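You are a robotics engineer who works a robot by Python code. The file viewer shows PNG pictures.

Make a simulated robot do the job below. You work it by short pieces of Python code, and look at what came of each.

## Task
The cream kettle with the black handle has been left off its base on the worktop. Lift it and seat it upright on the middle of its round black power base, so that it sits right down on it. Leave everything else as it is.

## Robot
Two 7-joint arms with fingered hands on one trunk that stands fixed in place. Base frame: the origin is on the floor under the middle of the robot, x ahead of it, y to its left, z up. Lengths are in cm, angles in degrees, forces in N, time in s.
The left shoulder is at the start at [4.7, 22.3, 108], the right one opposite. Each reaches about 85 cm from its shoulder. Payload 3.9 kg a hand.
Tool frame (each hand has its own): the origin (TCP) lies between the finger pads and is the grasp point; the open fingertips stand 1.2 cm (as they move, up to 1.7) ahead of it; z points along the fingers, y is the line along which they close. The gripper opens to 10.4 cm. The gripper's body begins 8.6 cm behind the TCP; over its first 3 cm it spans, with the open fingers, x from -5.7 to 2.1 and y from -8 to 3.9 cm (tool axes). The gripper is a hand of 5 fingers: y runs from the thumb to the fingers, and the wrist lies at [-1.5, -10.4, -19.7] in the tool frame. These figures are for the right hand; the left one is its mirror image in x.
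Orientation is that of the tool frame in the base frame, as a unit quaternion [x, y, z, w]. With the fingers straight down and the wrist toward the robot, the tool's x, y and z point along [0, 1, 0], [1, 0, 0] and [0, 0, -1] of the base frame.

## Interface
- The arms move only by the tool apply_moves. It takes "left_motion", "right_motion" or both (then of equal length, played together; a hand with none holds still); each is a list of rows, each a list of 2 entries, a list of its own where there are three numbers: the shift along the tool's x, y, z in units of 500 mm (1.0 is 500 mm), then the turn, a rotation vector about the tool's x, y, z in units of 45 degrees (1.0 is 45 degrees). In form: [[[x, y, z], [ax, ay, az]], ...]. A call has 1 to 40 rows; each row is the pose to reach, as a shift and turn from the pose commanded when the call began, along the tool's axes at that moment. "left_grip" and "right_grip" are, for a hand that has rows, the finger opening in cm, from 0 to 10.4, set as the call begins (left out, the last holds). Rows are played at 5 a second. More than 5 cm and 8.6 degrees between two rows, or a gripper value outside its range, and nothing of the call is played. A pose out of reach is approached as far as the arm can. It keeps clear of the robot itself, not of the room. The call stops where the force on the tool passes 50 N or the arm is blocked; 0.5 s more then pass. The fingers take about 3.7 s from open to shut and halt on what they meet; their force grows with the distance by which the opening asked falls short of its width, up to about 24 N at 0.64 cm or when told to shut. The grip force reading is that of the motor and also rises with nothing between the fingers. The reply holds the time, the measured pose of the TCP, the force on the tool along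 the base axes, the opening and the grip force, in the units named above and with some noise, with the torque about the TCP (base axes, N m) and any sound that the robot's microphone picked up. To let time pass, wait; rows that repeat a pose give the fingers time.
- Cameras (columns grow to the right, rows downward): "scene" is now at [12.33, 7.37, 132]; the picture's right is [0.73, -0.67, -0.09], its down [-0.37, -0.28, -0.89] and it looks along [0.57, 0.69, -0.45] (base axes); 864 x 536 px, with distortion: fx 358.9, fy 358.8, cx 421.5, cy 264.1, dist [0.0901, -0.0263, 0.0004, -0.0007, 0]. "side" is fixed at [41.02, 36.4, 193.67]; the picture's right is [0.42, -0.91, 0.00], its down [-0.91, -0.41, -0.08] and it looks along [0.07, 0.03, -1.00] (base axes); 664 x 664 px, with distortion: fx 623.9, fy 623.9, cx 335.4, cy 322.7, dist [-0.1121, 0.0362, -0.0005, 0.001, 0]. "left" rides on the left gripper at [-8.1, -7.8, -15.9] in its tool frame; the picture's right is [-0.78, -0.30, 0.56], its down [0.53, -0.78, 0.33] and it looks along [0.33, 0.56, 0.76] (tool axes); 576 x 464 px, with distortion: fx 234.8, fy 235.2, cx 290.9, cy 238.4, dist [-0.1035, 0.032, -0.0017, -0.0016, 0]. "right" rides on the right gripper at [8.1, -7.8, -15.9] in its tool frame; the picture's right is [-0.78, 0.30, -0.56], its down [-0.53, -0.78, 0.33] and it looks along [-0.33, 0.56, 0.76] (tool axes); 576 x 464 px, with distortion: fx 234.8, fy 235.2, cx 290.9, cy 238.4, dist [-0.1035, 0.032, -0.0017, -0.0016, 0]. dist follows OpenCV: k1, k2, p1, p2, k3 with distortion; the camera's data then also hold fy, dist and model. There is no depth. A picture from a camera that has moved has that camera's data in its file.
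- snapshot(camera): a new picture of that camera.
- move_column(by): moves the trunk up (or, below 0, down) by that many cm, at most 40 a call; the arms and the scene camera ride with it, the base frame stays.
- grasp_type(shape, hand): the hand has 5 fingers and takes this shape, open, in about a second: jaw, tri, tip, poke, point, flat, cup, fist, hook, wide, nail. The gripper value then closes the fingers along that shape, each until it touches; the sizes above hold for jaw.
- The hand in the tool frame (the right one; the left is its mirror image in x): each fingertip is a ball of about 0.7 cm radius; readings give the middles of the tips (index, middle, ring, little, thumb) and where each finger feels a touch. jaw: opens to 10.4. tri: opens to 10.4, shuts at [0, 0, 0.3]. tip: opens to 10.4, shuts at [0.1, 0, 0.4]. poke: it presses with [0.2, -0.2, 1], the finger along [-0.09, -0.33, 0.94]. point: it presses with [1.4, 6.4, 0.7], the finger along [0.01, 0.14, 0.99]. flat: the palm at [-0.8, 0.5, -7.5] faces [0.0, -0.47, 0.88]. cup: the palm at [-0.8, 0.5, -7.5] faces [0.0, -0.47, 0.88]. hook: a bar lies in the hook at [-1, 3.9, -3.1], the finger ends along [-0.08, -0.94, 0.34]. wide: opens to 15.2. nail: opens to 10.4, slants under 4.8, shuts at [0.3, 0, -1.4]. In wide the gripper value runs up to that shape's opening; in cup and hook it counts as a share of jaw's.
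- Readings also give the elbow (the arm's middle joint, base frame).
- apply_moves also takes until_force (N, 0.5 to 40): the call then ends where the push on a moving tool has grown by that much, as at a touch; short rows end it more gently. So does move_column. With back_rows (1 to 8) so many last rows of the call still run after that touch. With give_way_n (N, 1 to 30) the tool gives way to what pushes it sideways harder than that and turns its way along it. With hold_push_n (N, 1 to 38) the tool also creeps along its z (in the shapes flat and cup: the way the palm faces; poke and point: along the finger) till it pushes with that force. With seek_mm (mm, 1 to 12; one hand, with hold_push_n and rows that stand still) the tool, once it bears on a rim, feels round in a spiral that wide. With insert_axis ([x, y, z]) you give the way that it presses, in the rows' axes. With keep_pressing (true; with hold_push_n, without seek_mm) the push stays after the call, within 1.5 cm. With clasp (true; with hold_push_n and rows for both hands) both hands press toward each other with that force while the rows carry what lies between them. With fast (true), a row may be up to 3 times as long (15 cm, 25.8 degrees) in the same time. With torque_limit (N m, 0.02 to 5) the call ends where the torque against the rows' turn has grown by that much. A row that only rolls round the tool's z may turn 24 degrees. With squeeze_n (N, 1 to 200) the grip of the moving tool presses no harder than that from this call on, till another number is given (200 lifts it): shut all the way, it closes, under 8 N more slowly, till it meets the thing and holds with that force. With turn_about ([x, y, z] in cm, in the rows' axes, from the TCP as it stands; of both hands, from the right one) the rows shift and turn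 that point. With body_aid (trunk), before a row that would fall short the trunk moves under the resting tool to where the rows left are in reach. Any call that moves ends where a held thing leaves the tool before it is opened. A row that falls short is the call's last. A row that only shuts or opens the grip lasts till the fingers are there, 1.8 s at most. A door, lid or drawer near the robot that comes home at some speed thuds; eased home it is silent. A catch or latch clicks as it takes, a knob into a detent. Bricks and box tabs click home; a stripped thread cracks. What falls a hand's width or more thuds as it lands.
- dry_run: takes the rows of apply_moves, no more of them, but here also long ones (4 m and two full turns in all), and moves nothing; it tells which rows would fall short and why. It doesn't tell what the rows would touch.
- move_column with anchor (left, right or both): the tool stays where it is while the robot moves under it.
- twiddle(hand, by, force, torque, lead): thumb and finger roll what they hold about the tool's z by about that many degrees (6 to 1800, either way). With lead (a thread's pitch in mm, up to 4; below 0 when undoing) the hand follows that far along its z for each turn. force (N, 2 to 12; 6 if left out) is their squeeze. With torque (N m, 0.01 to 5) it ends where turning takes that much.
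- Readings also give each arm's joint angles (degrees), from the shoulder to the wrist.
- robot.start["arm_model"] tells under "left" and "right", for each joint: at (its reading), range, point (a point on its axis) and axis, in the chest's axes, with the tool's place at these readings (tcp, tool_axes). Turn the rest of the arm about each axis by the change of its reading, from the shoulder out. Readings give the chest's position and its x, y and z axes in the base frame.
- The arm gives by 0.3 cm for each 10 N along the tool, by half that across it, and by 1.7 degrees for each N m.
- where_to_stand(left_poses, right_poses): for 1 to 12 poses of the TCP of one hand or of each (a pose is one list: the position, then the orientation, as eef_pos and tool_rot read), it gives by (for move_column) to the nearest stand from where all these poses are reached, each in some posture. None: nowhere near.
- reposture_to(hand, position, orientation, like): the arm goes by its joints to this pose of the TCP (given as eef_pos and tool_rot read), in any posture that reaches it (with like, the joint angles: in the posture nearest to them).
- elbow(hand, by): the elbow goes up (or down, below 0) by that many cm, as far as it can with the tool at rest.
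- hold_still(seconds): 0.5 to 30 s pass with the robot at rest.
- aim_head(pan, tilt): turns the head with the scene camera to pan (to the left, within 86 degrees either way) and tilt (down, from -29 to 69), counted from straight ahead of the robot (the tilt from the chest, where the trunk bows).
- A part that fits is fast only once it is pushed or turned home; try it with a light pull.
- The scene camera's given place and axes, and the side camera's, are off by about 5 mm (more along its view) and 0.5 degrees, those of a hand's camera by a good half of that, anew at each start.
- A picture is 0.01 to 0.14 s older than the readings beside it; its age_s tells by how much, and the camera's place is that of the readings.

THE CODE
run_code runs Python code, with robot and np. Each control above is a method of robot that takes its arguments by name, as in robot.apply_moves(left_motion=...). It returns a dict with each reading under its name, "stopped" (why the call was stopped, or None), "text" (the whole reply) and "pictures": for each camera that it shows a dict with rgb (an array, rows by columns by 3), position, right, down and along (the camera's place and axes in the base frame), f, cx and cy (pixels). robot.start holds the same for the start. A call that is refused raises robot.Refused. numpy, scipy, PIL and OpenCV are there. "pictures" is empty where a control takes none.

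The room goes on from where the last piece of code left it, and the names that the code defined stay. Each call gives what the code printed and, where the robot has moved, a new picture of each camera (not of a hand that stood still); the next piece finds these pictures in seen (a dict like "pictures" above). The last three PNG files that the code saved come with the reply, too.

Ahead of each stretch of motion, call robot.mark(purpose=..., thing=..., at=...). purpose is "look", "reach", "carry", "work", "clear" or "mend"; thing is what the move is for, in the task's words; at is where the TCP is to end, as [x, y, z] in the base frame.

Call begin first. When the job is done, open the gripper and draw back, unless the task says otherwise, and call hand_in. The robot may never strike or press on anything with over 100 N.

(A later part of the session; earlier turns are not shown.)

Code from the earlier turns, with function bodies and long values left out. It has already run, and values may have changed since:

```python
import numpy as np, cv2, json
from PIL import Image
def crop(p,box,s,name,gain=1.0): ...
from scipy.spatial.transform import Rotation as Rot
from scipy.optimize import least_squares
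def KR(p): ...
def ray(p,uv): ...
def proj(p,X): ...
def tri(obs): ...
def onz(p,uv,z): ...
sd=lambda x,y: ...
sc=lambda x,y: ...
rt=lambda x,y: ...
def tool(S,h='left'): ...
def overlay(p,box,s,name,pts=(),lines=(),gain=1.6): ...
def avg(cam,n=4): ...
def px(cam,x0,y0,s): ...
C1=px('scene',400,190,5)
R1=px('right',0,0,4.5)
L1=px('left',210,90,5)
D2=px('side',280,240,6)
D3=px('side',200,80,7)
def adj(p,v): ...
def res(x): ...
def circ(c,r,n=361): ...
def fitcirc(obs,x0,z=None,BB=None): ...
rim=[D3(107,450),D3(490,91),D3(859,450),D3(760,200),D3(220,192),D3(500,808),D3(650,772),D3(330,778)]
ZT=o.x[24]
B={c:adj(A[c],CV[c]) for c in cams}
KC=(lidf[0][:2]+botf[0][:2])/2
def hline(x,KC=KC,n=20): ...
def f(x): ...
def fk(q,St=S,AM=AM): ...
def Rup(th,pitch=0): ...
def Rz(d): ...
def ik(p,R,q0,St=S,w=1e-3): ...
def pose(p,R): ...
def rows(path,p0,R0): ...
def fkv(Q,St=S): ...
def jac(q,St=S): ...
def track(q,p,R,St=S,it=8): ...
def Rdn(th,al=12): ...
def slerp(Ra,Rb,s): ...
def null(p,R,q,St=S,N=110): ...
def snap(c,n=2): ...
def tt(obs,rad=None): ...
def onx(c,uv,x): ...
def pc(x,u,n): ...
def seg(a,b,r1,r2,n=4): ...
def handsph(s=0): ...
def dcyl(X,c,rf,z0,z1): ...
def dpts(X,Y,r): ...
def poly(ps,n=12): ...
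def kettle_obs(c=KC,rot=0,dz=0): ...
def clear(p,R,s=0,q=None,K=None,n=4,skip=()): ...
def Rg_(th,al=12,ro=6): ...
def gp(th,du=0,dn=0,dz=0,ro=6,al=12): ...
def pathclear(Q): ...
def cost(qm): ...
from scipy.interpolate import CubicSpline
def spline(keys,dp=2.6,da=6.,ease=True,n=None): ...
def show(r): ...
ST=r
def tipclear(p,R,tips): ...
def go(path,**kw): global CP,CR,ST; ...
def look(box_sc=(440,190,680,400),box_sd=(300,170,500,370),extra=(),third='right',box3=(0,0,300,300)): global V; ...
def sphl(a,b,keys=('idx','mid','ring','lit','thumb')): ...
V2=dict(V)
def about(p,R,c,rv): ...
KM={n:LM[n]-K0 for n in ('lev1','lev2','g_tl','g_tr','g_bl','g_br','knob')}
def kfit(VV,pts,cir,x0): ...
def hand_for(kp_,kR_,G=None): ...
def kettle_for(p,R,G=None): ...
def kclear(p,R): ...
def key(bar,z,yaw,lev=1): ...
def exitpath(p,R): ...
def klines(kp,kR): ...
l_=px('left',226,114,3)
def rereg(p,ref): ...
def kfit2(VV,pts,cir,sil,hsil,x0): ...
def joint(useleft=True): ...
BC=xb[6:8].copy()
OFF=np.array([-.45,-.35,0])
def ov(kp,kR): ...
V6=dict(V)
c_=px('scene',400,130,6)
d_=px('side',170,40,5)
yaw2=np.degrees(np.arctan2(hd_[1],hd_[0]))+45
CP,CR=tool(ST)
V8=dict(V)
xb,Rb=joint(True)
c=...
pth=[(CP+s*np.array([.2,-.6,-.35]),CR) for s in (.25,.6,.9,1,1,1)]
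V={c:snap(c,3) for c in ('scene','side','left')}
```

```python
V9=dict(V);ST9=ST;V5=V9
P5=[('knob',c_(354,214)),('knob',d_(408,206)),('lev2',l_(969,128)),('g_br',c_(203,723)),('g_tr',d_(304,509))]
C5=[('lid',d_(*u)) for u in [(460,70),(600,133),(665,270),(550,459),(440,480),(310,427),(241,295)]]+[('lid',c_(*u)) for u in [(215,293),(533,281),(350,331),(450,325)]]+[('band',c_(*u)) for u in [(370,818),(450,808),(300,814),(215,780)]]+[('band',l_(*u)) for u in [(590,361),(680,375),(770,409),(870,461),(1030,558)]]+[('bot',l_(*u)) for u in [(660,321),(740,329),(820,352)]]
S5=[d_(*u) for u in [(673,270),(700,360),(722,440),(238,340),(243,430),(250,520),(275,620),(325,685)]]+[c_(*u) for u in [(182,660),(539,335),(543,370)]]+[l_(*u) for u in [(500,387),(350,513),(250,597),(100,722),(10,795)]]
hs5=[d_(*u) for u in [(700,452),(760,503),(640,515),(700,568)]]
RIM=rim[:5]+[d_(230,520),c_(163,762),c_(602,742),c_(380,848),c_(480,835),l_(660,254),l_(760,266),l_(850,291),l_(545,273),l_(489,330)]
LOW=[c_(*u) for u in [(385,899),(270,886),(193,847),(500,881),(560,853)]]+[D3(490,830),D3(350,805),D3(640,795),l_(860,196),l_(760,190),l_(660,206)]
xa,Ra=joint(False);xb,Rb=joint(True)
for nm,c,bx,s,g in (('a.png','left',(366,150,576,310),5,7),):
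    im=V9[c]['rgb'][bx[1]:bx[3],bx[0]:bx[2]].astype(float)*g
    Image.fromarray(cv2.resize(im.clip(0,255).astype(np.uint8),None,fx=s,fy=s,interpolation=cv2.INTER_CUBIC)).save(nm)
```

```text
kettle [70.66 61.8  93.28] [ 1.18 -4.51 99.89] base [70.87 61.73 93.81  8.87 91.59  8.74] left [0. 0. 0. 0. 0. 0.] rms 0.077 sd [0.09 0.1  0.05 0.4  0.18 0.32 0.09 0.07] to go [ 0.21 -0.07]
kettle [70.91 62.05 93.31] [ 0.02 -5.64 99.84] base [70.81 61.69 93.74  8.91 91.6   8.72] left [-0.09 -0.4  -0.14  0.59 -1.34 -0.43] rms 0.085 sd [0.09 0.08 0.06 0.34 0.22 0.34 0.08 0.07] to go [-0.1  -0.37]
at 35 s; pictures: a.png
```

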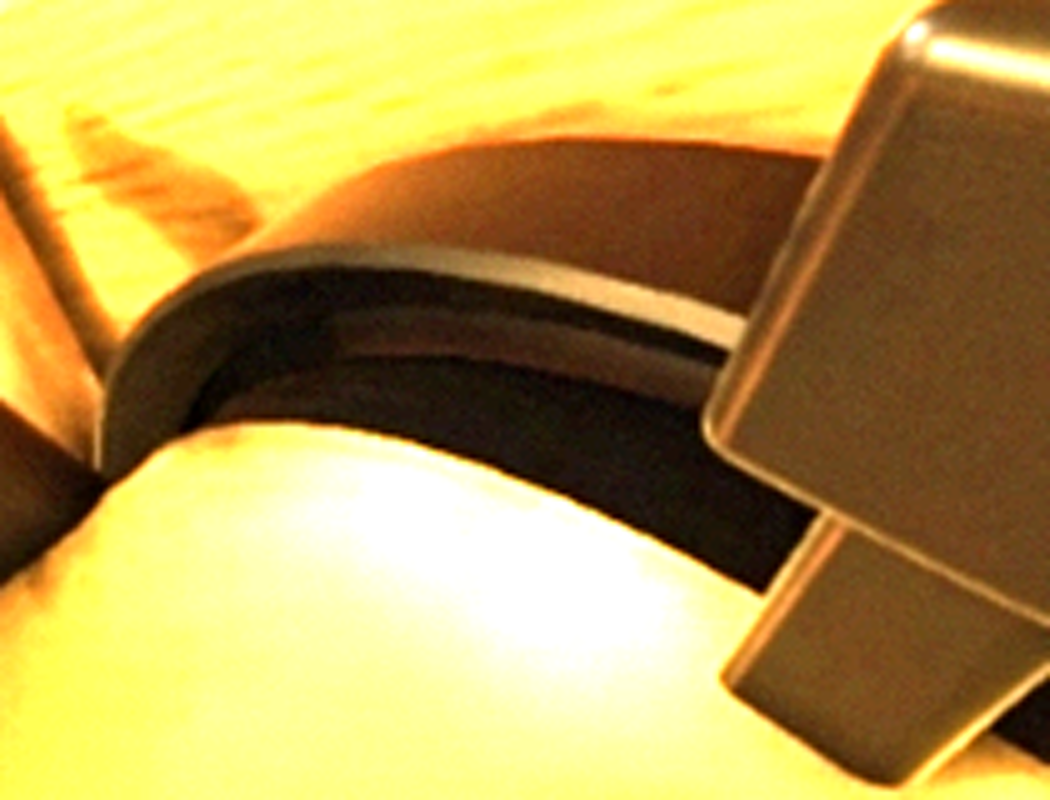

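```python
c=CP+CR@pc(.8,1,1.5)
pth=[]
for s in (.15,.35,.55,.75,.9,1,1,1):
    a,b=about(CP,CR,c,np.array([-2.4,-.2,0])*s);pth.append((a+s*np.array([.05,-.6,.12]),b))
print(clear(pth[-1][0]+OFF,pth[-1][1],.55,K={},n=3))
robot.mark(purpose='carry',thing='the cream kettle with the black handle',at=[float(v) for v in pth[-1][0]])
r=go(pth,until_force=10)
V={c:snap(c,3) for c in ('scene','side','left')}
V['scene']=rereg(V['scene'],B['scene'])
ov(np.r_[BC,92.95],Rz(yaw2))
```

```text
[(1.1, 'bowl', 'ring'), (1.4, 'mixbase', 'thumb'), (4.5, 'top', 'thumb')]
stopped None
clock: 36.7
left_eef_pos: [73.08, 50.55, 100.88]
left_tool_rot: [0.819, -0.054, 0.563, -0.095]
left_wrist_force: [-0.1, 2.3, -2.7]
left_mean force: [0.65, 2.33, -3.06]
left_wrist_torque: [0.14, 0.19, -0.18]
left_grip_width: 0.23
left_finger_force: 23.8
left_shape: hook
left_fingertips: [[-0.72, -0.65, -4.91], [0.94, -1.37, -6.41], [2.68, -1.7, -7.1], [4.34, -0.71, -5.63], [-5.35, 4.68, -4.24]]
left_touch: [[-0.73, -0.16, -5.04], [1.01, -0.77, -6.14], [2.79, -1.27, -6.93], [4.19, -0.64, -5.99], [-3.69, 1.71, -5.64]]
left_joint angles: [95.7, 49.8, -71.0, 31.1, 131.1, -61.7, -153.5]
left_elbow: [27.57, 46.17, 108.06]
left joints allow a turn about the tool's z of: [60.0, -360.0]
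chest position: [0.93, 0.26, 108.43]
chest axes: [[0.9913, -0.0004, -0.1316], [0.0, 1.0, -0.0029], [0.1316, 0.0028, 0.9913]]
err [-0.09  0.11  0.13] [ 0.81 -0.38 -0.49]
shift [-0.25 -0.01  0.05 -0.08  0.2   0.05  1.79 -0.06 -0.1  -0.12 -0.27 -0.17  0.02 -0.1  21.81 45.42 -0.29  0.05  0.09  0.02]
at 37 s; pictures: scene, left, side, a.png, b.png, c.png
```

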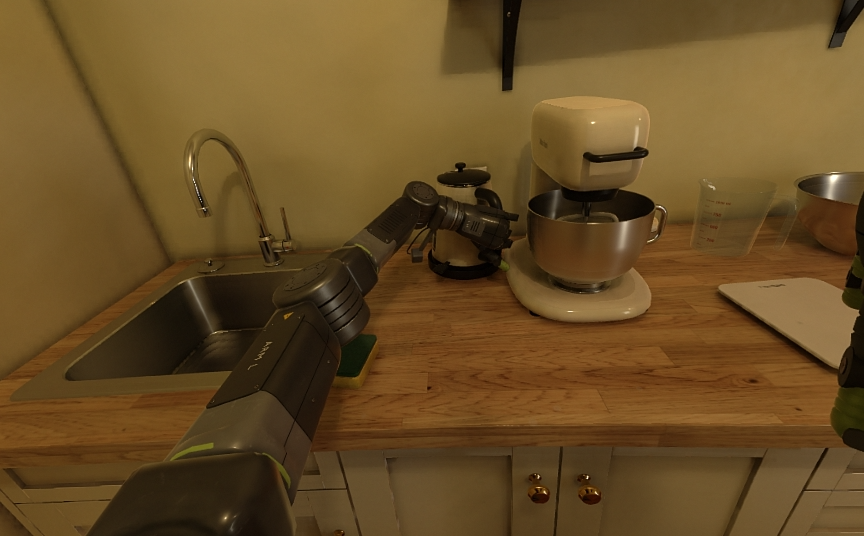

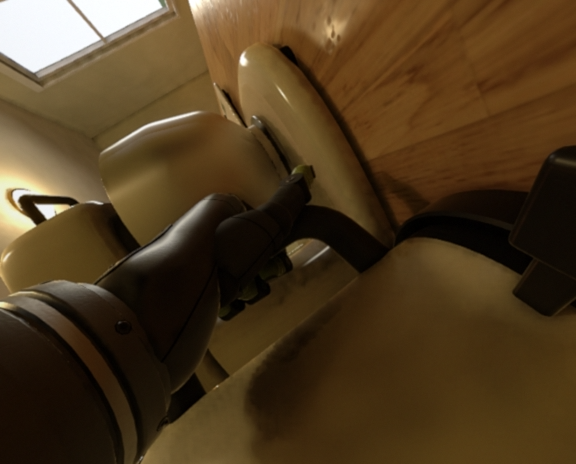

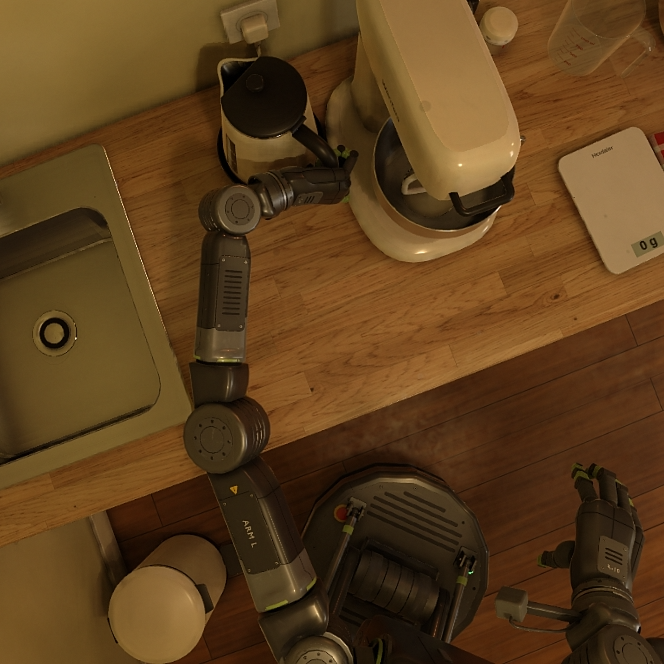

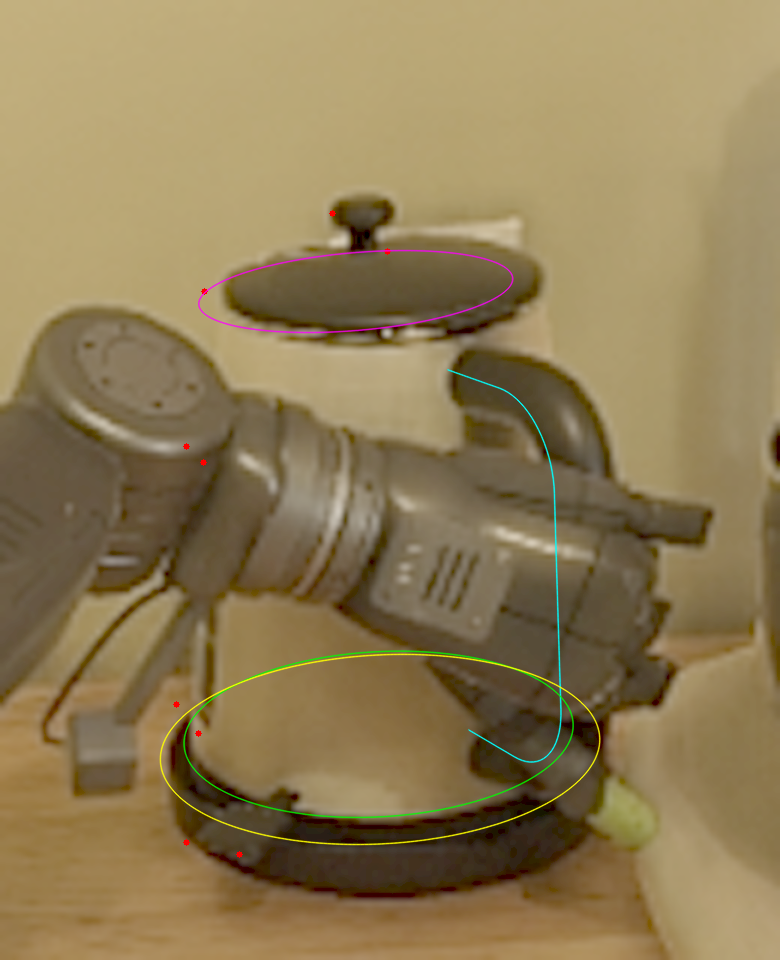

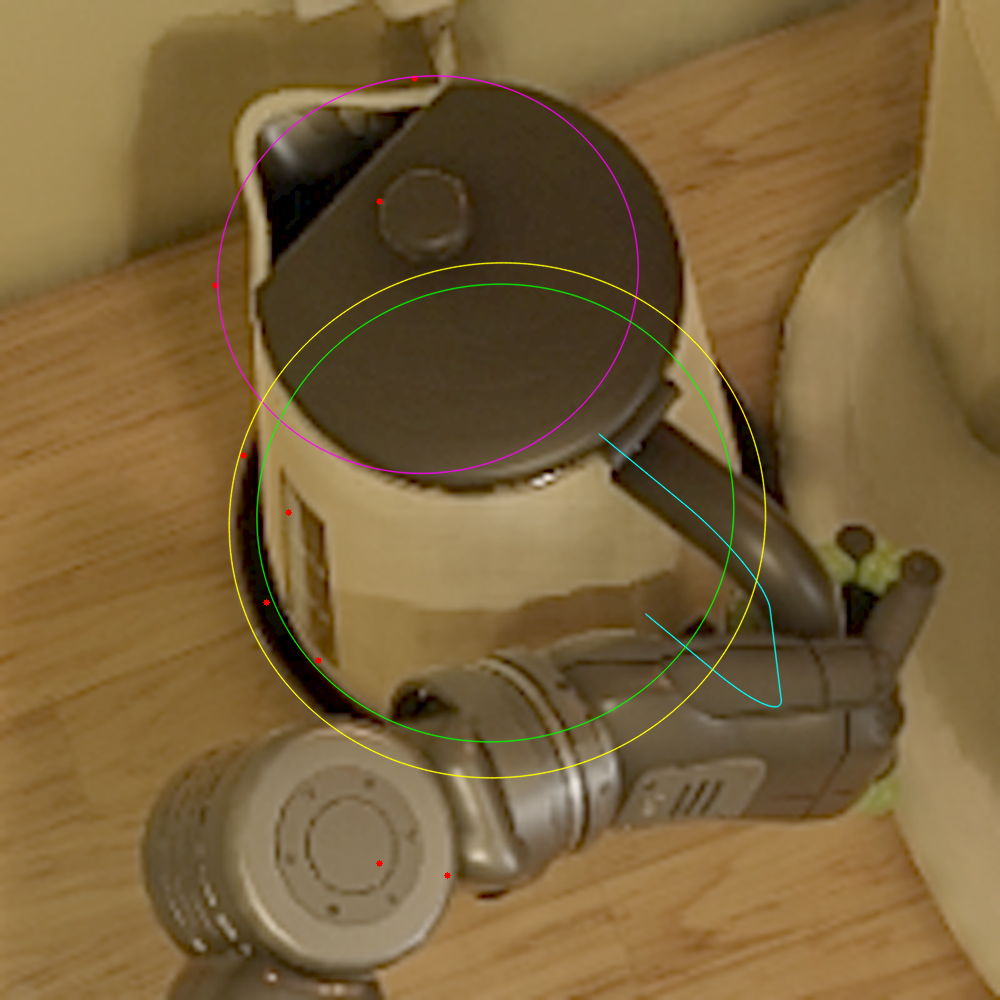

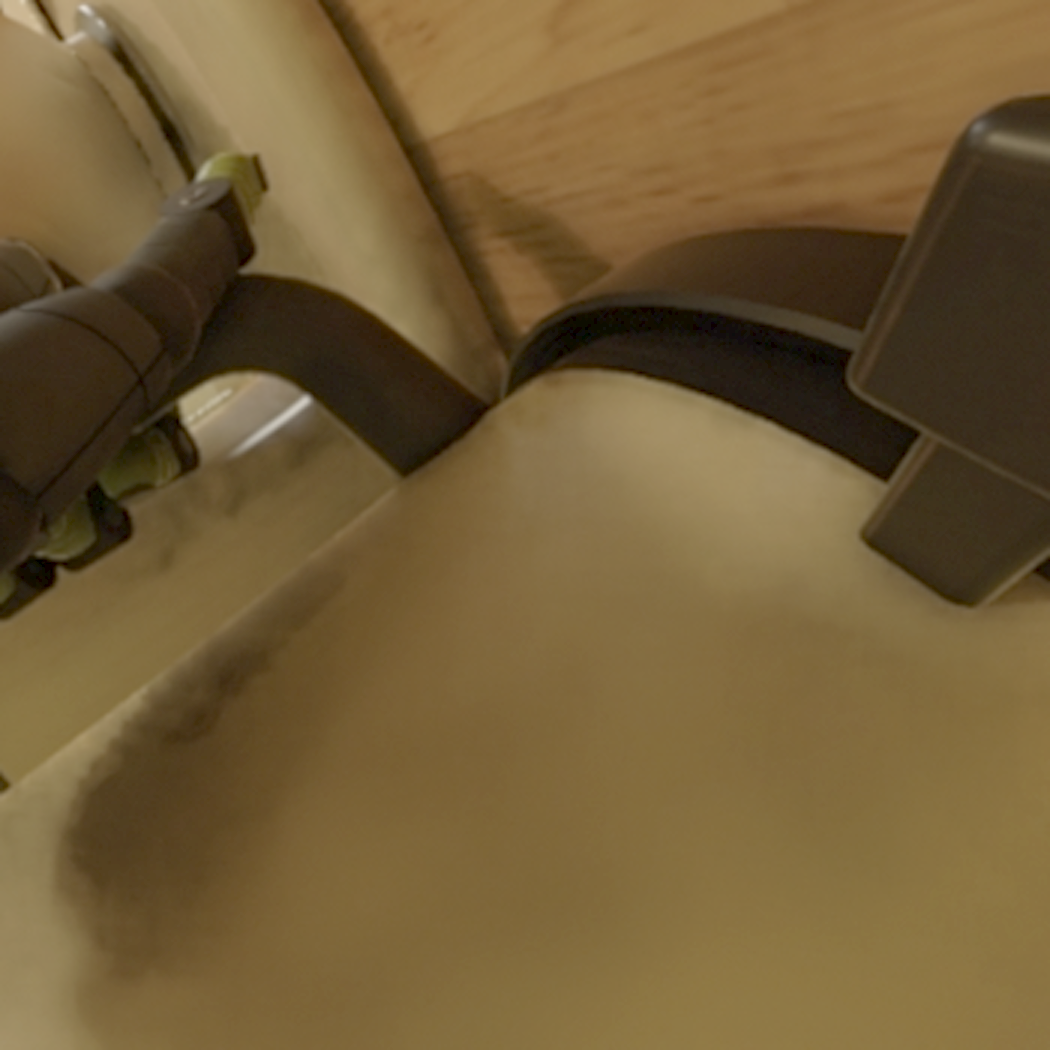

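```python
V10={c:snap(c,8) for c in ('scene','side','left')};ST10=ST
V10['scene']=rereg(V10['scene'],B['scene'])
def zoom(p,bx,s,name,gam=2.4,top=None):
    im=p['rgb'][bx[1]:bx[3],bx[0]:bx[2]].astype(np.float32)
    im=cv2.resize(im,None,fx=s,fy=s,interpolation=cv2.INTER_CUBIC).clip(0,None)
    Image.fromarray((255*(im/(top or 200))**(1/gam)).clip(0,255).astype(np.uint8)).save(name)
zoom(V2['left'],(346,200,576,440),4.5,'a.png',1.8,120)
zoom(V10['left'],(366,150,576,330),5,'b.png',1.5,45)
zoom(V10['scene'],(415,155,515,290),8,'c.png',2.0,150)
```

```text
shift [-0.24 -0.01  0.05 -0.08  0.17  0.04  1.79 -0.07 -0.11 -0.13 -0.34 -0.19  0.03 -0.09 22.1  45.07 -0.29  0.07  0.09  0.02]
at 37 s; pictures: a.png, b.png, c.png
```

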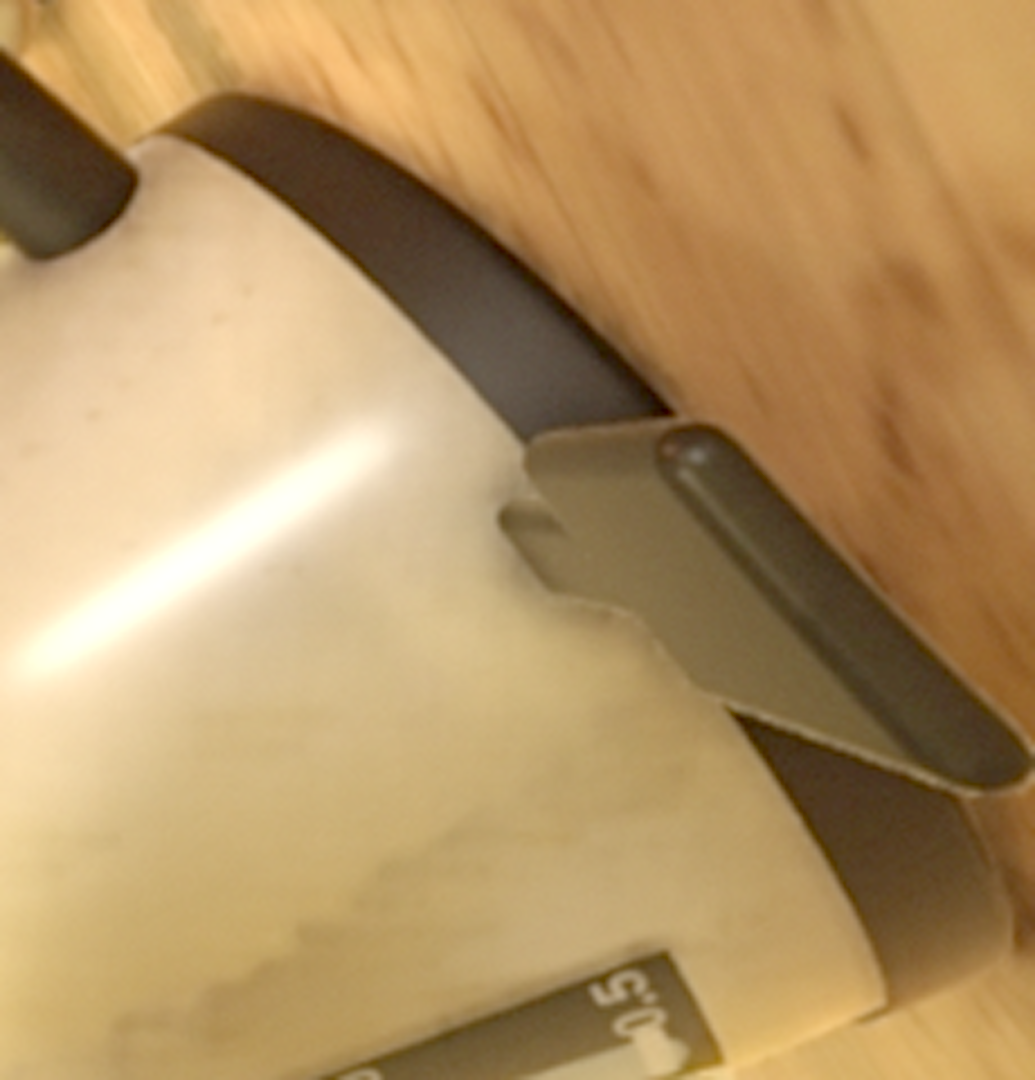

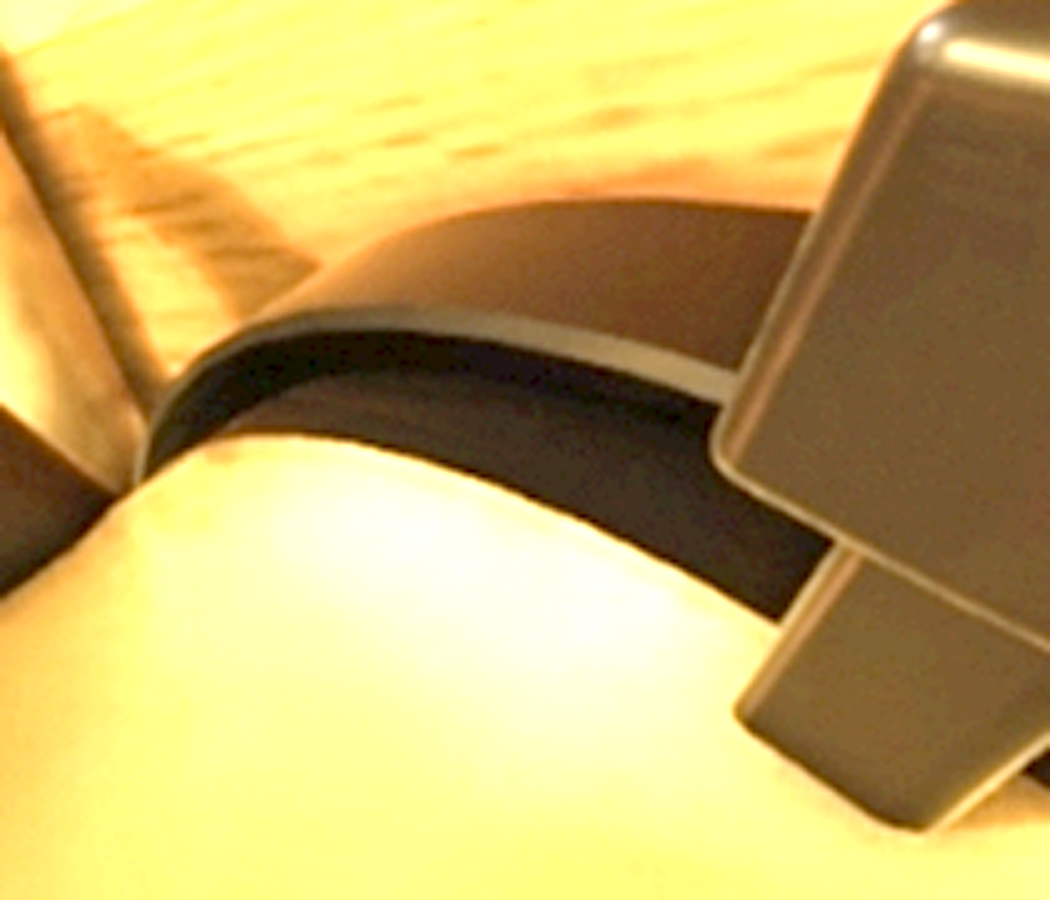

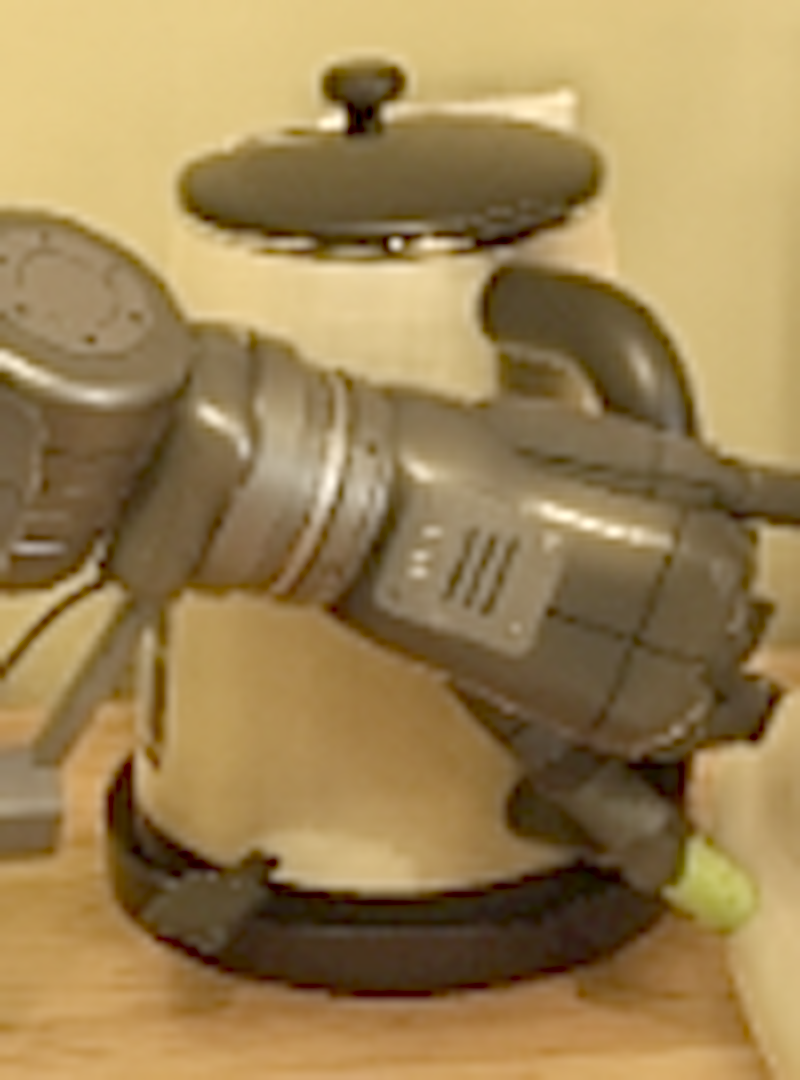

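```python
from scipy.ndimage import map_coordinates,gaussian_filter1d
def trace(p,conv,pts,n=8,w=1.6):
    U=np.array([conv(*u)[1] for u in pts]);s=np.r_[0,np.cumsum(np.linalg.norm(np.diff(U,axis=0),axis=1))]
    cs=CubicSpline(s,U);out=[];im=p['rgb'].astype(float)
    for si in np.linspace(0,s[-1],n):
        u=cs(si);tg=cs(si,1);tg/=np.linalg.norm(tg);nn=np.array([-tg[1],tg[0]]);d=np.arange(-4,4.01,.05)
        pr_=np.mean([[map_coordinates(im[...,k],((u+a*tg)+d[:,None]*nn)[:,::-1].T,order=1) for k in range(3)] for a in (-1,-.5,0,.5,1)],0)
        g=np.linalg.norm(gaussian_filter1d(pr_,10,order=1,axis=1),axis=0);g[np.abs(d)>w]=0
        out.append(u+d[g.argmax()]*nn)
    return out
OBS=[]
def add(st,key_,p,conv,feat,pts,n=8,w=1.6):
    rs=[ray(p,u) for u in trace(p,conv,pts,n,w)];OBS.append((st,key_,feat,rs[0][0],np.array([d for _,d in rs])))
z2=px('left',346,200,4.5);zb_=px('left',366,150,5);zc=px('scene',415,155,8)
# start
add(0,'side',B['side'],D2,'lid',[(178,252),(250,172),(400,124),(550,172),(600,222)],10)
add(0,'side',B['side'],D2,'top',[(655,400),(604,550),(500,625),(390,645),(300,628)],8)
add(0,'side',B['side'],D2,'body',[(125,590),(190,680),(280,732),(360,745)],8);add(0,'side',B['side'],D2,'body',[(500,722),(560,692),(590,666)],4);add(0,'side',B['side'],D2,'body',[(640,600),(668,520),(675,440)],5)
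add(0,'scene',B['scene'],C1,'body',[(186,430),(183,560),(186,700)]);add(0,'scene',B['scene'],C1,'body',[(622,345),(632,440),(645,560)],6)
add(0,'scene',B['scene'],C1,'band',[(205,795),(260,851),(340,887),(440,899),(540,882)],10);add(0,'scene',B['scene'],C1,'bot',[(210,828),(260,881),(340,917),(440,929),(540,912)],10)
add(0,'right',B['right'],R1,'body',[(430,280),(470,420),(495,520)],6);add(0,'right',B['right'],R1,'band',[(30,728),(130,770),(270,788),(380,772)],8,1.2)
add(0,'L0',V2['left'],z2,'band',[(175,137),(270,190),(400,310),(515,432)]);add(0,'L0',V2['left'],z2,'band',[(745,735),(820,845),(880,975)],6)
add(0,'L0',V2['left'],z2,'bot',[(250,92),(350,135),(500,245),(655,395)]);add(0,'L0',V2['left'],z2,'bot',[(965,810),(990,860),(1005,905)],3)
raw=px('left',0,0,1)
add(0,'L0',V2['left'],raw,'body',[(243,340),(290,303),(343,262)],8,3)
add(0,'side',B['side'],D3,'rim',[(125,560),(107,450),(135,310),(220,192),(330,120)],8);add(0,'side',B['side'],D3,'rim',[(490,91),(640,125),(760,200),(835,320),(859,450),(845,550)],10)
add(0,'side',B['side'],D3,'low',[(240,745),(350,805),(490,830),(640,795),(740,727)],8)
# now
p_=V10
add(3,'side',p_['side'],d_,'lid',[(465,80),(560,100),(640,163),(682,260)],8);add(3,'side',p_['side'],d_,'top',[(268,350),(330,440),(420,484),(500,489)],8)
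add(3,'side',p_['side'],d_,'body',[(256,360),(258,430),(266,520),(292,612),(345,688),(385,714)],12);add(3,'side',p_['side'],d_,'body',[(690,275),(718,360),(739,445)],6)
add(3,'scene',p_['scene'],zc,'band',[(290,886),(370,895),(470,886),(560,866)],8);add(3,'scene',p_['scene'],zc,'band',[(148,820),(175,849),(205,866)],3);add(3,'scene',p_['scene'],zc,'body',[(133,660),(134,720),(137,780)],4)
add(3,'scene',p_['scene'],zc,'low',[(125,908),(190,955),(290,985),(400,995),(500,984),(570,962)],10)
add(3,'L3',p_['left'],zb_,'band',[(240,435),(350,440),(500,488),(650,555),(770,622)],10);add(3,'L3',p_['left'],l_,'body',[(380,493),(250,590),(120,698),(15,785)],8,3)
add(3,'L3',p_['left'],zb_,'low',[(450,218),(550,199),(680,200),(800,210)],6);add(3,'L3',p_['left'],zb_,'inner',[(160,440),(205,378),(290,338),(400,332),(550,356),(710,402)],12)
# the two states before
for st,k,p_,ld,tp_,bl,br,sb,lb,lw,li,lbody in (
 (1,'L1',V8,[(430,62),(530,84),(610,150),(649,250)],[(232,330),(295,420),(385,465),(470,469)],[(223,350),(232,430),(245,520),(274,620),(325,682),(352,702)],[(662,270),(695,360),(718,440)],[(300,809),(360,812),(450,801),(505,783)],[(560,352),(680,366),(770,399),(860,447)],[(640,202),(700,183),(780,177),(890,187)],[(540,278),(620,256),(730,265),(840,305)],[(380,482),(250,599),(100,735),(15,810)]),
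 (2,'L2',V9,[(450,70),(545,95),(625,160),(664,260)],[(250,338),(310,427),(400,474),(485,478)],[(238,350),(243,430),(250,520),(275,620),(325,685),(365,710)],[(673,270),(700,360),(722,440)],[(305,814),(370,818),(450,808),(515,790)],[(570,361),(680,375),(770,409),(870,461)],[(650,211),(710,194),(790,190),(890,200)],[(545,288),(630,267),(740,277),(845,317)],[(380,489),(250,597),(100,722),(15,791)])):
    add(st,'side',p_['side'],d_,'lid',ld);add(st,'side',p_['side'],d_,'top',tp_);add(st,'side',p_['side'],d_,'body',bl,12);add(st,'side',p_['side'],d_,'body',br,6)
    add(st,'scene',p_['scene'],c_,'band',sb);add(st,k,p_['left'],l_,'band',lb,10);add(st,k,p_['left'],l_,'low',lw,6);add(st,k,p_['left'],l_,'inner',li,8);add(st,k,p_['left'],l_,'body',lbody,8,3)
PT=[(0,'side','knob',ray(B['side'],D2(341,390)[1])),(0,'scene','knob',ray(B['scene'],C1(356,174)[1])),
 (1,'side','knob',ray(V8['side'],d_(392,197)[1])),(1,'scene','knob',ray(V8['scene'],c_(342,211)[1])),
 (2,'side','knob',ray(V9['side'],d_(408,206)[1])),(2,'scene','knob',ray(V9['scene'],c_(354,214)[1])),
 (3,'side','knob',ray(V10['side'],d_(424,214)[1])),(3,'scene','knob',ray(V10['scene'],zc(364,80)[1]))]
hh=np.linspace(0,1,40)
def cdv(o_,Dd,z,rad):
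    X=o_+Dd*((z-o_[2])/Dd[:,2])[:,None];rr=np.hypot(X[:,0],X[:,1]);e=X[:,:2]/rr[:,None]
    nn=np.cross(np.c_[-e[:,1],e[:,0],0*rr],Dd);nn/=np.linalg.norm(nn,axis=1)[:,None];return (rr-rad)*np.abs((nn[:,:2]*e).sum(1))
ang=np.linspace(0,2*np.pi,721)[:-1];UC=np.c_[np.cos(ang),np.sin(ang),0*ang]
def cdv(o_,Dd,z,rad):
    Cc=UC*rad+[0,0,z]-o_;i=((Cc**2).sum(1)[None]-(Dd@Cc.T)**2).argmin(1)
    nn=np.cross(np.c_[-UC[i,1],UC[i,0],0*i],Dd);nn/=np.linalg.norm(nn,axis=1)[:,None];return (Cc[i]*nn).sum(1)
def gres(x,basetilt,det=False):
    sh=x[:12];bs=x[12:22];poses=[(np.r_[x[22:24],ZT],np.eye(3))]+[(x[24+6*i:27+6*i],Rot.from_rotvec(np.radians([*x[27+6*i:29+6*i],0])).as_matrix()@Rz(x[29+6*i])) for i in range(3)]
    Rbs=Rot.from_rotvec(np.radians([bs[7],bs[8],0])).as_matrix();r=[]
    for st,k,feat,o_,Dd in OBS:
        if k[0]=='L': v=x[42+6*int(k[1]):48+6*int(k[1])];o_=o_+v[:3];Dd=Dd@Rot.from_rotvec(np.radians(v[3:])).as_matrix().T
        if feat in('rim','low','inner'):
            z,rad={'rim':(bs[2]-.12,bs[3]),'inner':(bs[2],bs[4]),'low':(bs[5],bs[6])}[feat];e=cdv((o_-[bs[0],bs[1],93])@Rbs,Dd@Rbs,z-93,rad)
        else:
            kp_,R=poses[st];oo=(o_-kp_)@R;dd=Dd@R
            if feat=='body':
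                z=1.7+hh*16.5;rad=sh[8]+(sh[9]-sh[8])*hh+4*sh[10]*hh*(1-hh)
                tt_=(z[None]-oo[2])/dd[:,2:3];X=oo[None,None,:2]+tt_[...,None]*dd[:,None,:2]
                if k[0]=='L' or k!='side':
                    tt_=np.linspace(5,95,1800);X3=oo+tt_[None,:,None]*dd[:,None];h=(X3[...,2]-1.7)/16.5;hc_=h.clip(0,1)
                    e=(np.hypot(X3[...,0],X3[...,1])-(sh[8]+(sh[9]-sh[8])*hc_+4*sh[10]*hc_*(1-hc_))+np.abs(h-hc_)*5).min(1)
                else: e=(np.linalg.norm(X,axis=2)-rad).min(1)
            else: e=cdv(oo,dd,*{'lid':sh[0:2],'top':sh[2:4],'band':sh[4:6],'bot':sh[6:8]}[feat])
        r.append(e)
        if det and (abs(e.mean())>.06 or e.std()>.07): print(st,k,feat,e.mean().round(2),e.std().round(2))
    for st,k,n,(o_,d) in PT: r.append(1.5*np.cross(poses[st][0]+poses[st][1]@x[66:69]-o_,d))
    r+=[x[42:66]*.05/.7,bs[7:9]*(0.001 if basetilt else 5),[(sh[0]-sh[2]-.6)*.3,(sh[0]-19.7)*.1,(sh[6]-.1)*.3,sh[11],bs[9],(bs[3]-bs[4]-.2)*.2],(x[[29,35,41]]+61)*.03,(x[48:54]-x[54:60])*.3,(x[54:60]-x[60:66])*.3]
    return np.concatenate(r)
x0=np.r_[19.7,5.75,19.1,5.8,1.5,7.8,.1,7.7,7.9,6.05,.1,0,70.85,61.7,93.9,8.88,8.68,91.7,8.73,0,0,0,KC,70.85,62.1,93.3,2,0,-61,70.8,61.9,93.3,2,0,-61,70.7,61.1,93.2,2,0,-61,np.zeros(24),KM['knob']]
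def gfit(x0,bt):
    o=least_squares(gres,x0,args=(bt,),loss='soft_l1',f_scale=.06,max_nfev=40);x=o.x;sd_=np.sqrt(np.diag(np.linalg.pinv(o.jac.T@o.jac)))*.06
    print('rms',o.fun.std().round(3),'shape',x[:11],'\nbase',x[12:21],'sd',sd_[12:21],'start',x[22:24])
    for i in range(3): print(' state',i+8,'offset',x[24+6*i:26+6*i]-x[12:14],'z',x[26+6*i].round(2),'tilt rx,ry',x[27+6*i:29+6*i],'sd',sd_[24+6*i:29+6*i])
    print(x[42:66].reshape(4,6));return x
xg=gfit(x0,False);gres(xg,False,True);xg2=gfit(xg,True)
```

```text
rms 0.08 shape [19.69  5.8  19.25  5.84  1.72  7.9   0.16  7.71  7.79  5.95  0.09] 
base [70.74 61.74 93.93  8.96  8.9  91.63  8.83  0.    0.  ] sd [0.06 0.04 0.08 0.03 0.06 0.09 0.06 0.01 0.01] start [50.03 38.68]
 state 8 offset [0.03 0.33] z 93.25 tilt rx,ry [1.85 0.56] sd [0.06 0.06 0.05 0.21 0.2 ]
 state 9 offset [0.06 0.22] z 93.19 tilt rx,ry [2.86 0.38] sd [0.06 0.06 0.05 0.19 0.21]
 state 10 offset [-0.04 -0.46] z 93.18 tilt rx,ry [2.58 0.55] sd [0.06 0.05 0.05 0.21 0.21]
[[ 0.06 -0.05  0.57 -0.31 -0.24 -0.02]
 [ 0.01 -0.6  -0.17  0.24 -0.9  -0.21]
 [ 0.13 -0.49 -0.27  0.24 -0.91 -0.19]
 [ 0.13 -0.53 -0.28  0.23 -0.94 -0.21]]
0 side body -0.07 0.02
0 scene body 0.22 0.1
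0 side rim 0.04 0.09
0 side low -0.11 0.19
3 scene body -0.18 0.16
3 scene low 0.01 0.24
1 side body -0.03 0.1
1 scene band 0.01 0.12
1 L1 body -0.01 0.07
2 side body 0.02 0.14
2 side body -0.01 0.07
2 scene band 0.04 0.14
2 L2 body -0.03 0.08
rms 0.071 shape [19.71  5.8  19.27  5.84  1.75  7.92  0.17  7.72  7.79  5.95  0.09] 
base [70.84 61.78 93.87  8.92  8.91 91.68  8.94  3.67  2.19] sd [0.09 0.05 0.17 0.03 0.1  0.15 0.08 0.68 0.79] start [50.03 38.68]
 state 8 offset [-0.09  0.26] z 93.25 tilt rx,ry [1.81 0.61] sd [0.06 0.06 0.05 0.21 0.2 ]
 state 9 offset [-0.07  0.15] z 93.2 tilt rx,ry [2.82 0.43] sd [0.06 0.05 0.05 0.19 0.2 ]
 state 10 offset [-0.16 -0.5 ] z 93.17 tilt rx,ry [2.57 0.61] sd [0.06 0.05 0.05 0.2  0.2 ]
[[ 0.06 -0.06  0.61 -0.4  -0.22 -0.02]
 [ 0.22 -0.69 -0.11  0.46 -0.14 -0.2 ]
 [ 0.33 -0.59 -0.21  0.49 -0.13 -0.18]
 [ 0.28 -0.59 -0.23  0.57 -0.13 -0.18]]
at 37 s; pictures: none, as the robot has not moved
```

```python
Vh=V6['scene']
zoom(Vh,(415,235,510,290),11,'a.png',1.6,90)
cs_=[circ([70.78,61.72,93.9],8.9),circ([70.78,61.72,91.45],8.8)]
overlay(Vh,(415,235,510,290),11,'b.png',[],cs_,gain=2.3)
zoom(V10['side'],(200,40,350,200),6.5,'c.png',1.8,150)
```

```text
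at 37 s; pictures: a.png, b.png, c.png
```

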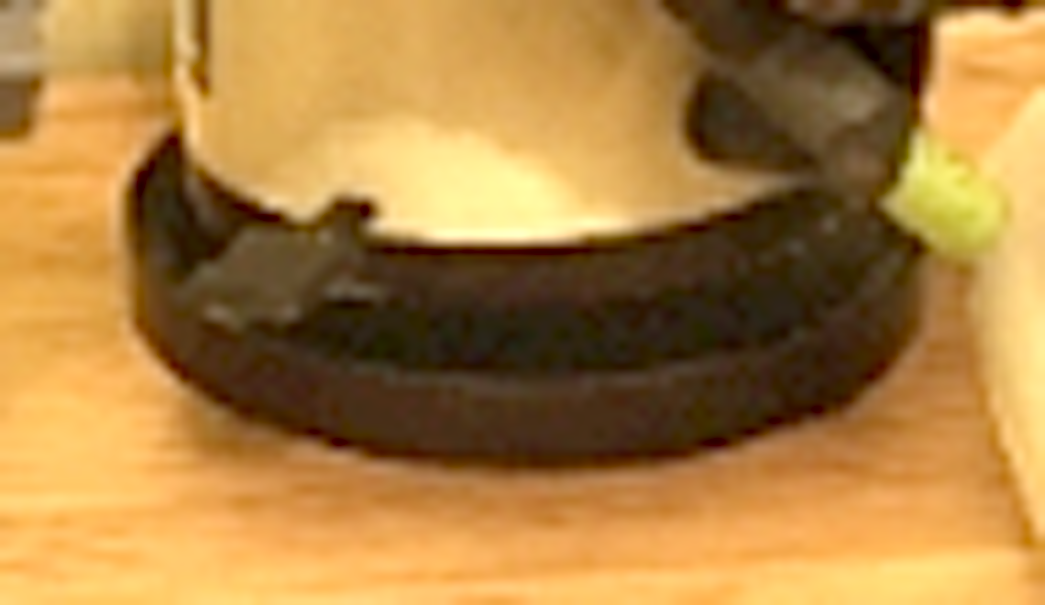

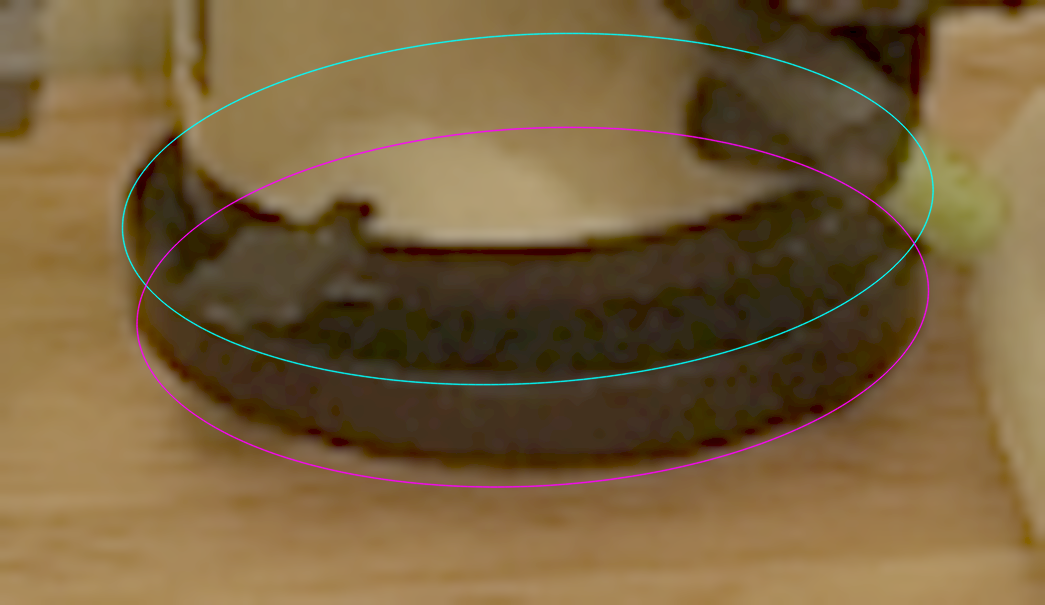

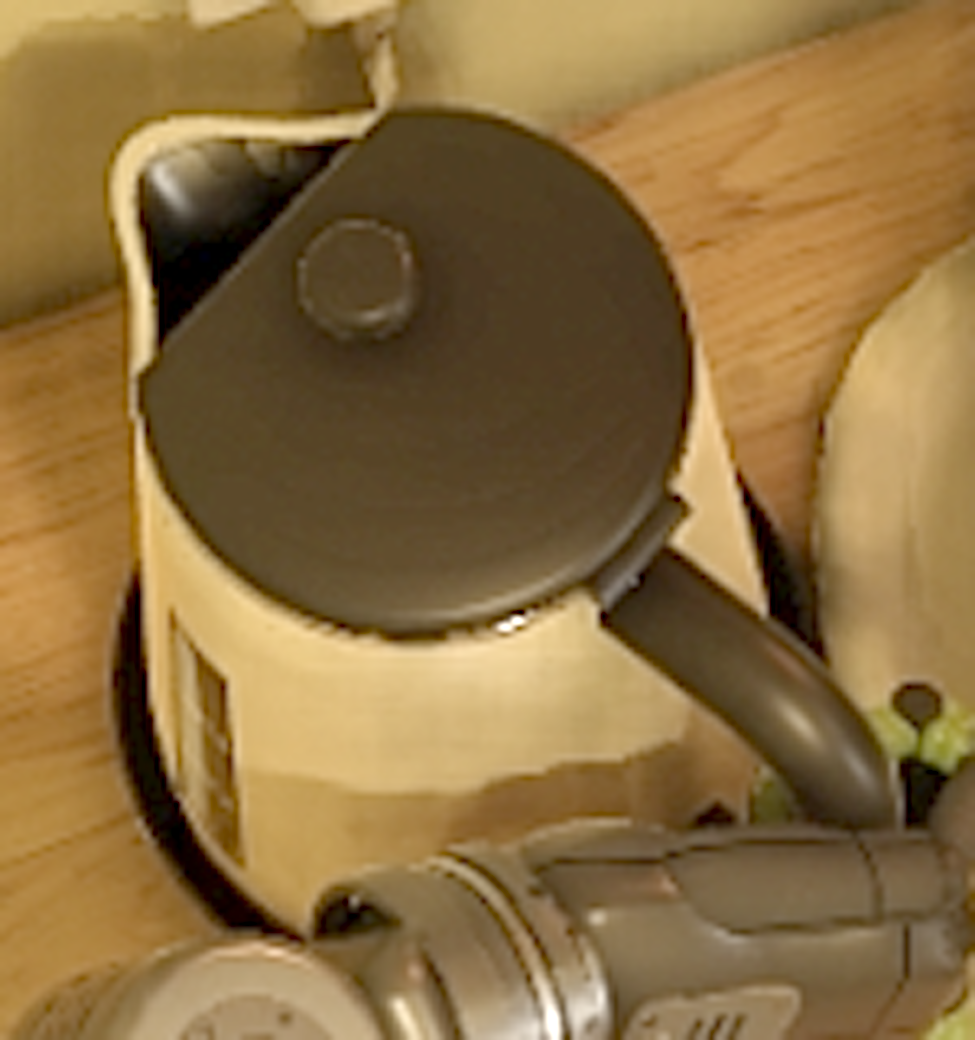

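```python
OB0=OBS;OBS=[]
z6=px('scene',415,235,11)
add(0,'scene',Vh,z6,'low',[(160,350),(240,415),(370,456),(530,470),(700,456),(830,410),(895,360)],16,1.2)
add(0,'scene',Vh,z6,'inner',[(300,355),(420,372),(540,378),(680,368),(800,330),(860,290)],12,.8)
add(0,'scene',Vh,z6,'rim',[(124,195),(138,160),(165,135)],4,1.2)
add(0,'side',B['side'],D3,'rim',[(110,500),(107,430),(135,310),(220,192),(330,120)],10,1)
add(0,'side',B['side'],D3,'rim',[(490,91),(640,125),(760,200),(835,320),(859,440)],10,1)
add(0,'side',B['side'],D3,'low',[(260,760),(350,807),(490,832),(640,797),(740,729)],8,1)
add(0,'side',B['side'],D3,'inner',[(260,732),(370,786),(500,800),(640,768),(760,680)],8,.8)
add(0,'L',V6['left'],l_,'low',[(700,140),(760,106),(820,89),(880,84)],6)
add(0,'L',V6['left'],l_,'inner',[(660,186),(720,170),(790,166),(850,171)],6,1.2)
add(0,'L',V6['left'],l_,'rim',[(540,285),(555,245),(590,207),(620,188)],6,1.2)
add(0,'left0',B['left'],L1,'rim',[(95,500),(130,466),(165,447),(195,443)],5,1.2)
def bres(x,free,use,det=False):
    Rbs=Rot.from_rotvec(np.radians([x[7],x[8],0])).as_matrix();r=[]
    for st,k,feat,o_,Dd in OBS:
        if k not in use: continue
        if k=='L': o_=o_+x[9:12];Dd=Dd@Rot.from_rotvec(np.radians(x[12:15])).as_matrix().T
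        if k=='scene': o_=o_+x[15:18]
        z,rad={'rim':(x[2]-.1,x[3]),'inner':(x[2],x[4]),'low':(x[5],x[6])}[feat];e=cdv((o_-[x[0],x[1],93])@Rbs,Dd@Rbs,z-93,rad);r.append(e)
        if det: print('  ',k,feat,e)
    return np.concatenate(r+[x[7:9]*(1e-4 if free else 5),x[9:15]*.05/.6,x[15:18]*.05/.1,[(x[3]-x[4]-.2)*.3]])
for use in (('scene','side'),('scene','side','L','left0')):
  for free in (False,True):
    o=least_squares(bres,np.r_[70.8,61.7,93.9,8.9,8.7,91.6,8.8,np.full(11,.01)],args=(free,use),loss='soft_l1',f_scale=.06)
    print(use,free,o.x[:9],'rms',o.fun.std().round(3),'sd',(np.sqrt(np.diag(np.linalg.pinv(o.jac.T@o.jac)))*o.fun.std())[7:9],o.x[9:])
_=bres(o.x,True,use,True);xbase=o.x
zoom(B['side'],(200,0,340,210),5,'a.png',1.8,150)
```

```text
('scene', 'side') False [70.65 61.73 94.14  8.97  8.68 91.95  8.84  0.    0.  ] rms 0.097 sd [0.02 0.02] [-0.   -0.   -0.    0.    0.   -0.    0.02  0.51 -0.06]
('scene', 'side') True [70.75 61.78 93.97  8.93  8.73 91.82  8.91  2.07  1.6 ] rms 0.041 sd [0.19 0.3 ] [-0.    0.   -0.   -0.   -0.   -0.   -0.08  0.06  0.01]
('scene', 'side', 'L', 'left0') False [70.86 61.92 93.44  9.02  8.74 91.25  8.91  0.    0.  ] rms 0.092 sd [0.02 0.02] [-0.9  -0.21  0.24 -0.32 -0.94 -0.02 -0.04  0.44 -0.58]
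('scene', 'side', 'L', 'left0') True [70.79 61.81 93.82  8.95  8.74 91.67  8.91  2.11  1.7 ] rms 0.04 sd [0.16 0.24] [-0.43 -0.42  0.27 -0.32 -0.2  -0.09 -0.13  0.01 -0.07]
   scene low [-0.   -0.02  0.02 -0.01 -0.04 -0.03  0.    0.02  0.01  0.02  0.02 -0.03 -0.04  0.02  0.06 -0.04]
   scene inner [-0.01 -0.    0.04 -0.04  0.03 -0.01  0.   -0.04 -0.05  0.08  0.05 -0.22]
   scene rim [ 0.01 -0.01 -0.02 -0.  ]
   side rim [ 0.   -0.02  0.    0.   -0.04 -0.01  0.02 -0.01  0.06 -0.16]
   side rim [ 0.11  0.02  0.01 -0.01  0.   -0.02  0.02  0.01  0.02  0.  ]
   side low [-0.    0.01  0.01  0.03  0.02 -0.01 -0.   -0.  ]
   side inner [ 0.1   0.01  0.    0.   -0.04 -0.02 -0.    0.01]
   L low [-0.05  0.01  0.01  0.    0.01 -0.01]
   L inner [ 0.01  0.01 -0.   -0.01 -0.01 -0.01]
   L rim [-0.07  0.02  0.03  0.02 -0.    0.  ]
   left0 rim [ 0.05 -0.01 -0.03 -0.   -0.04]
at 37 s; pictures: a.png
```

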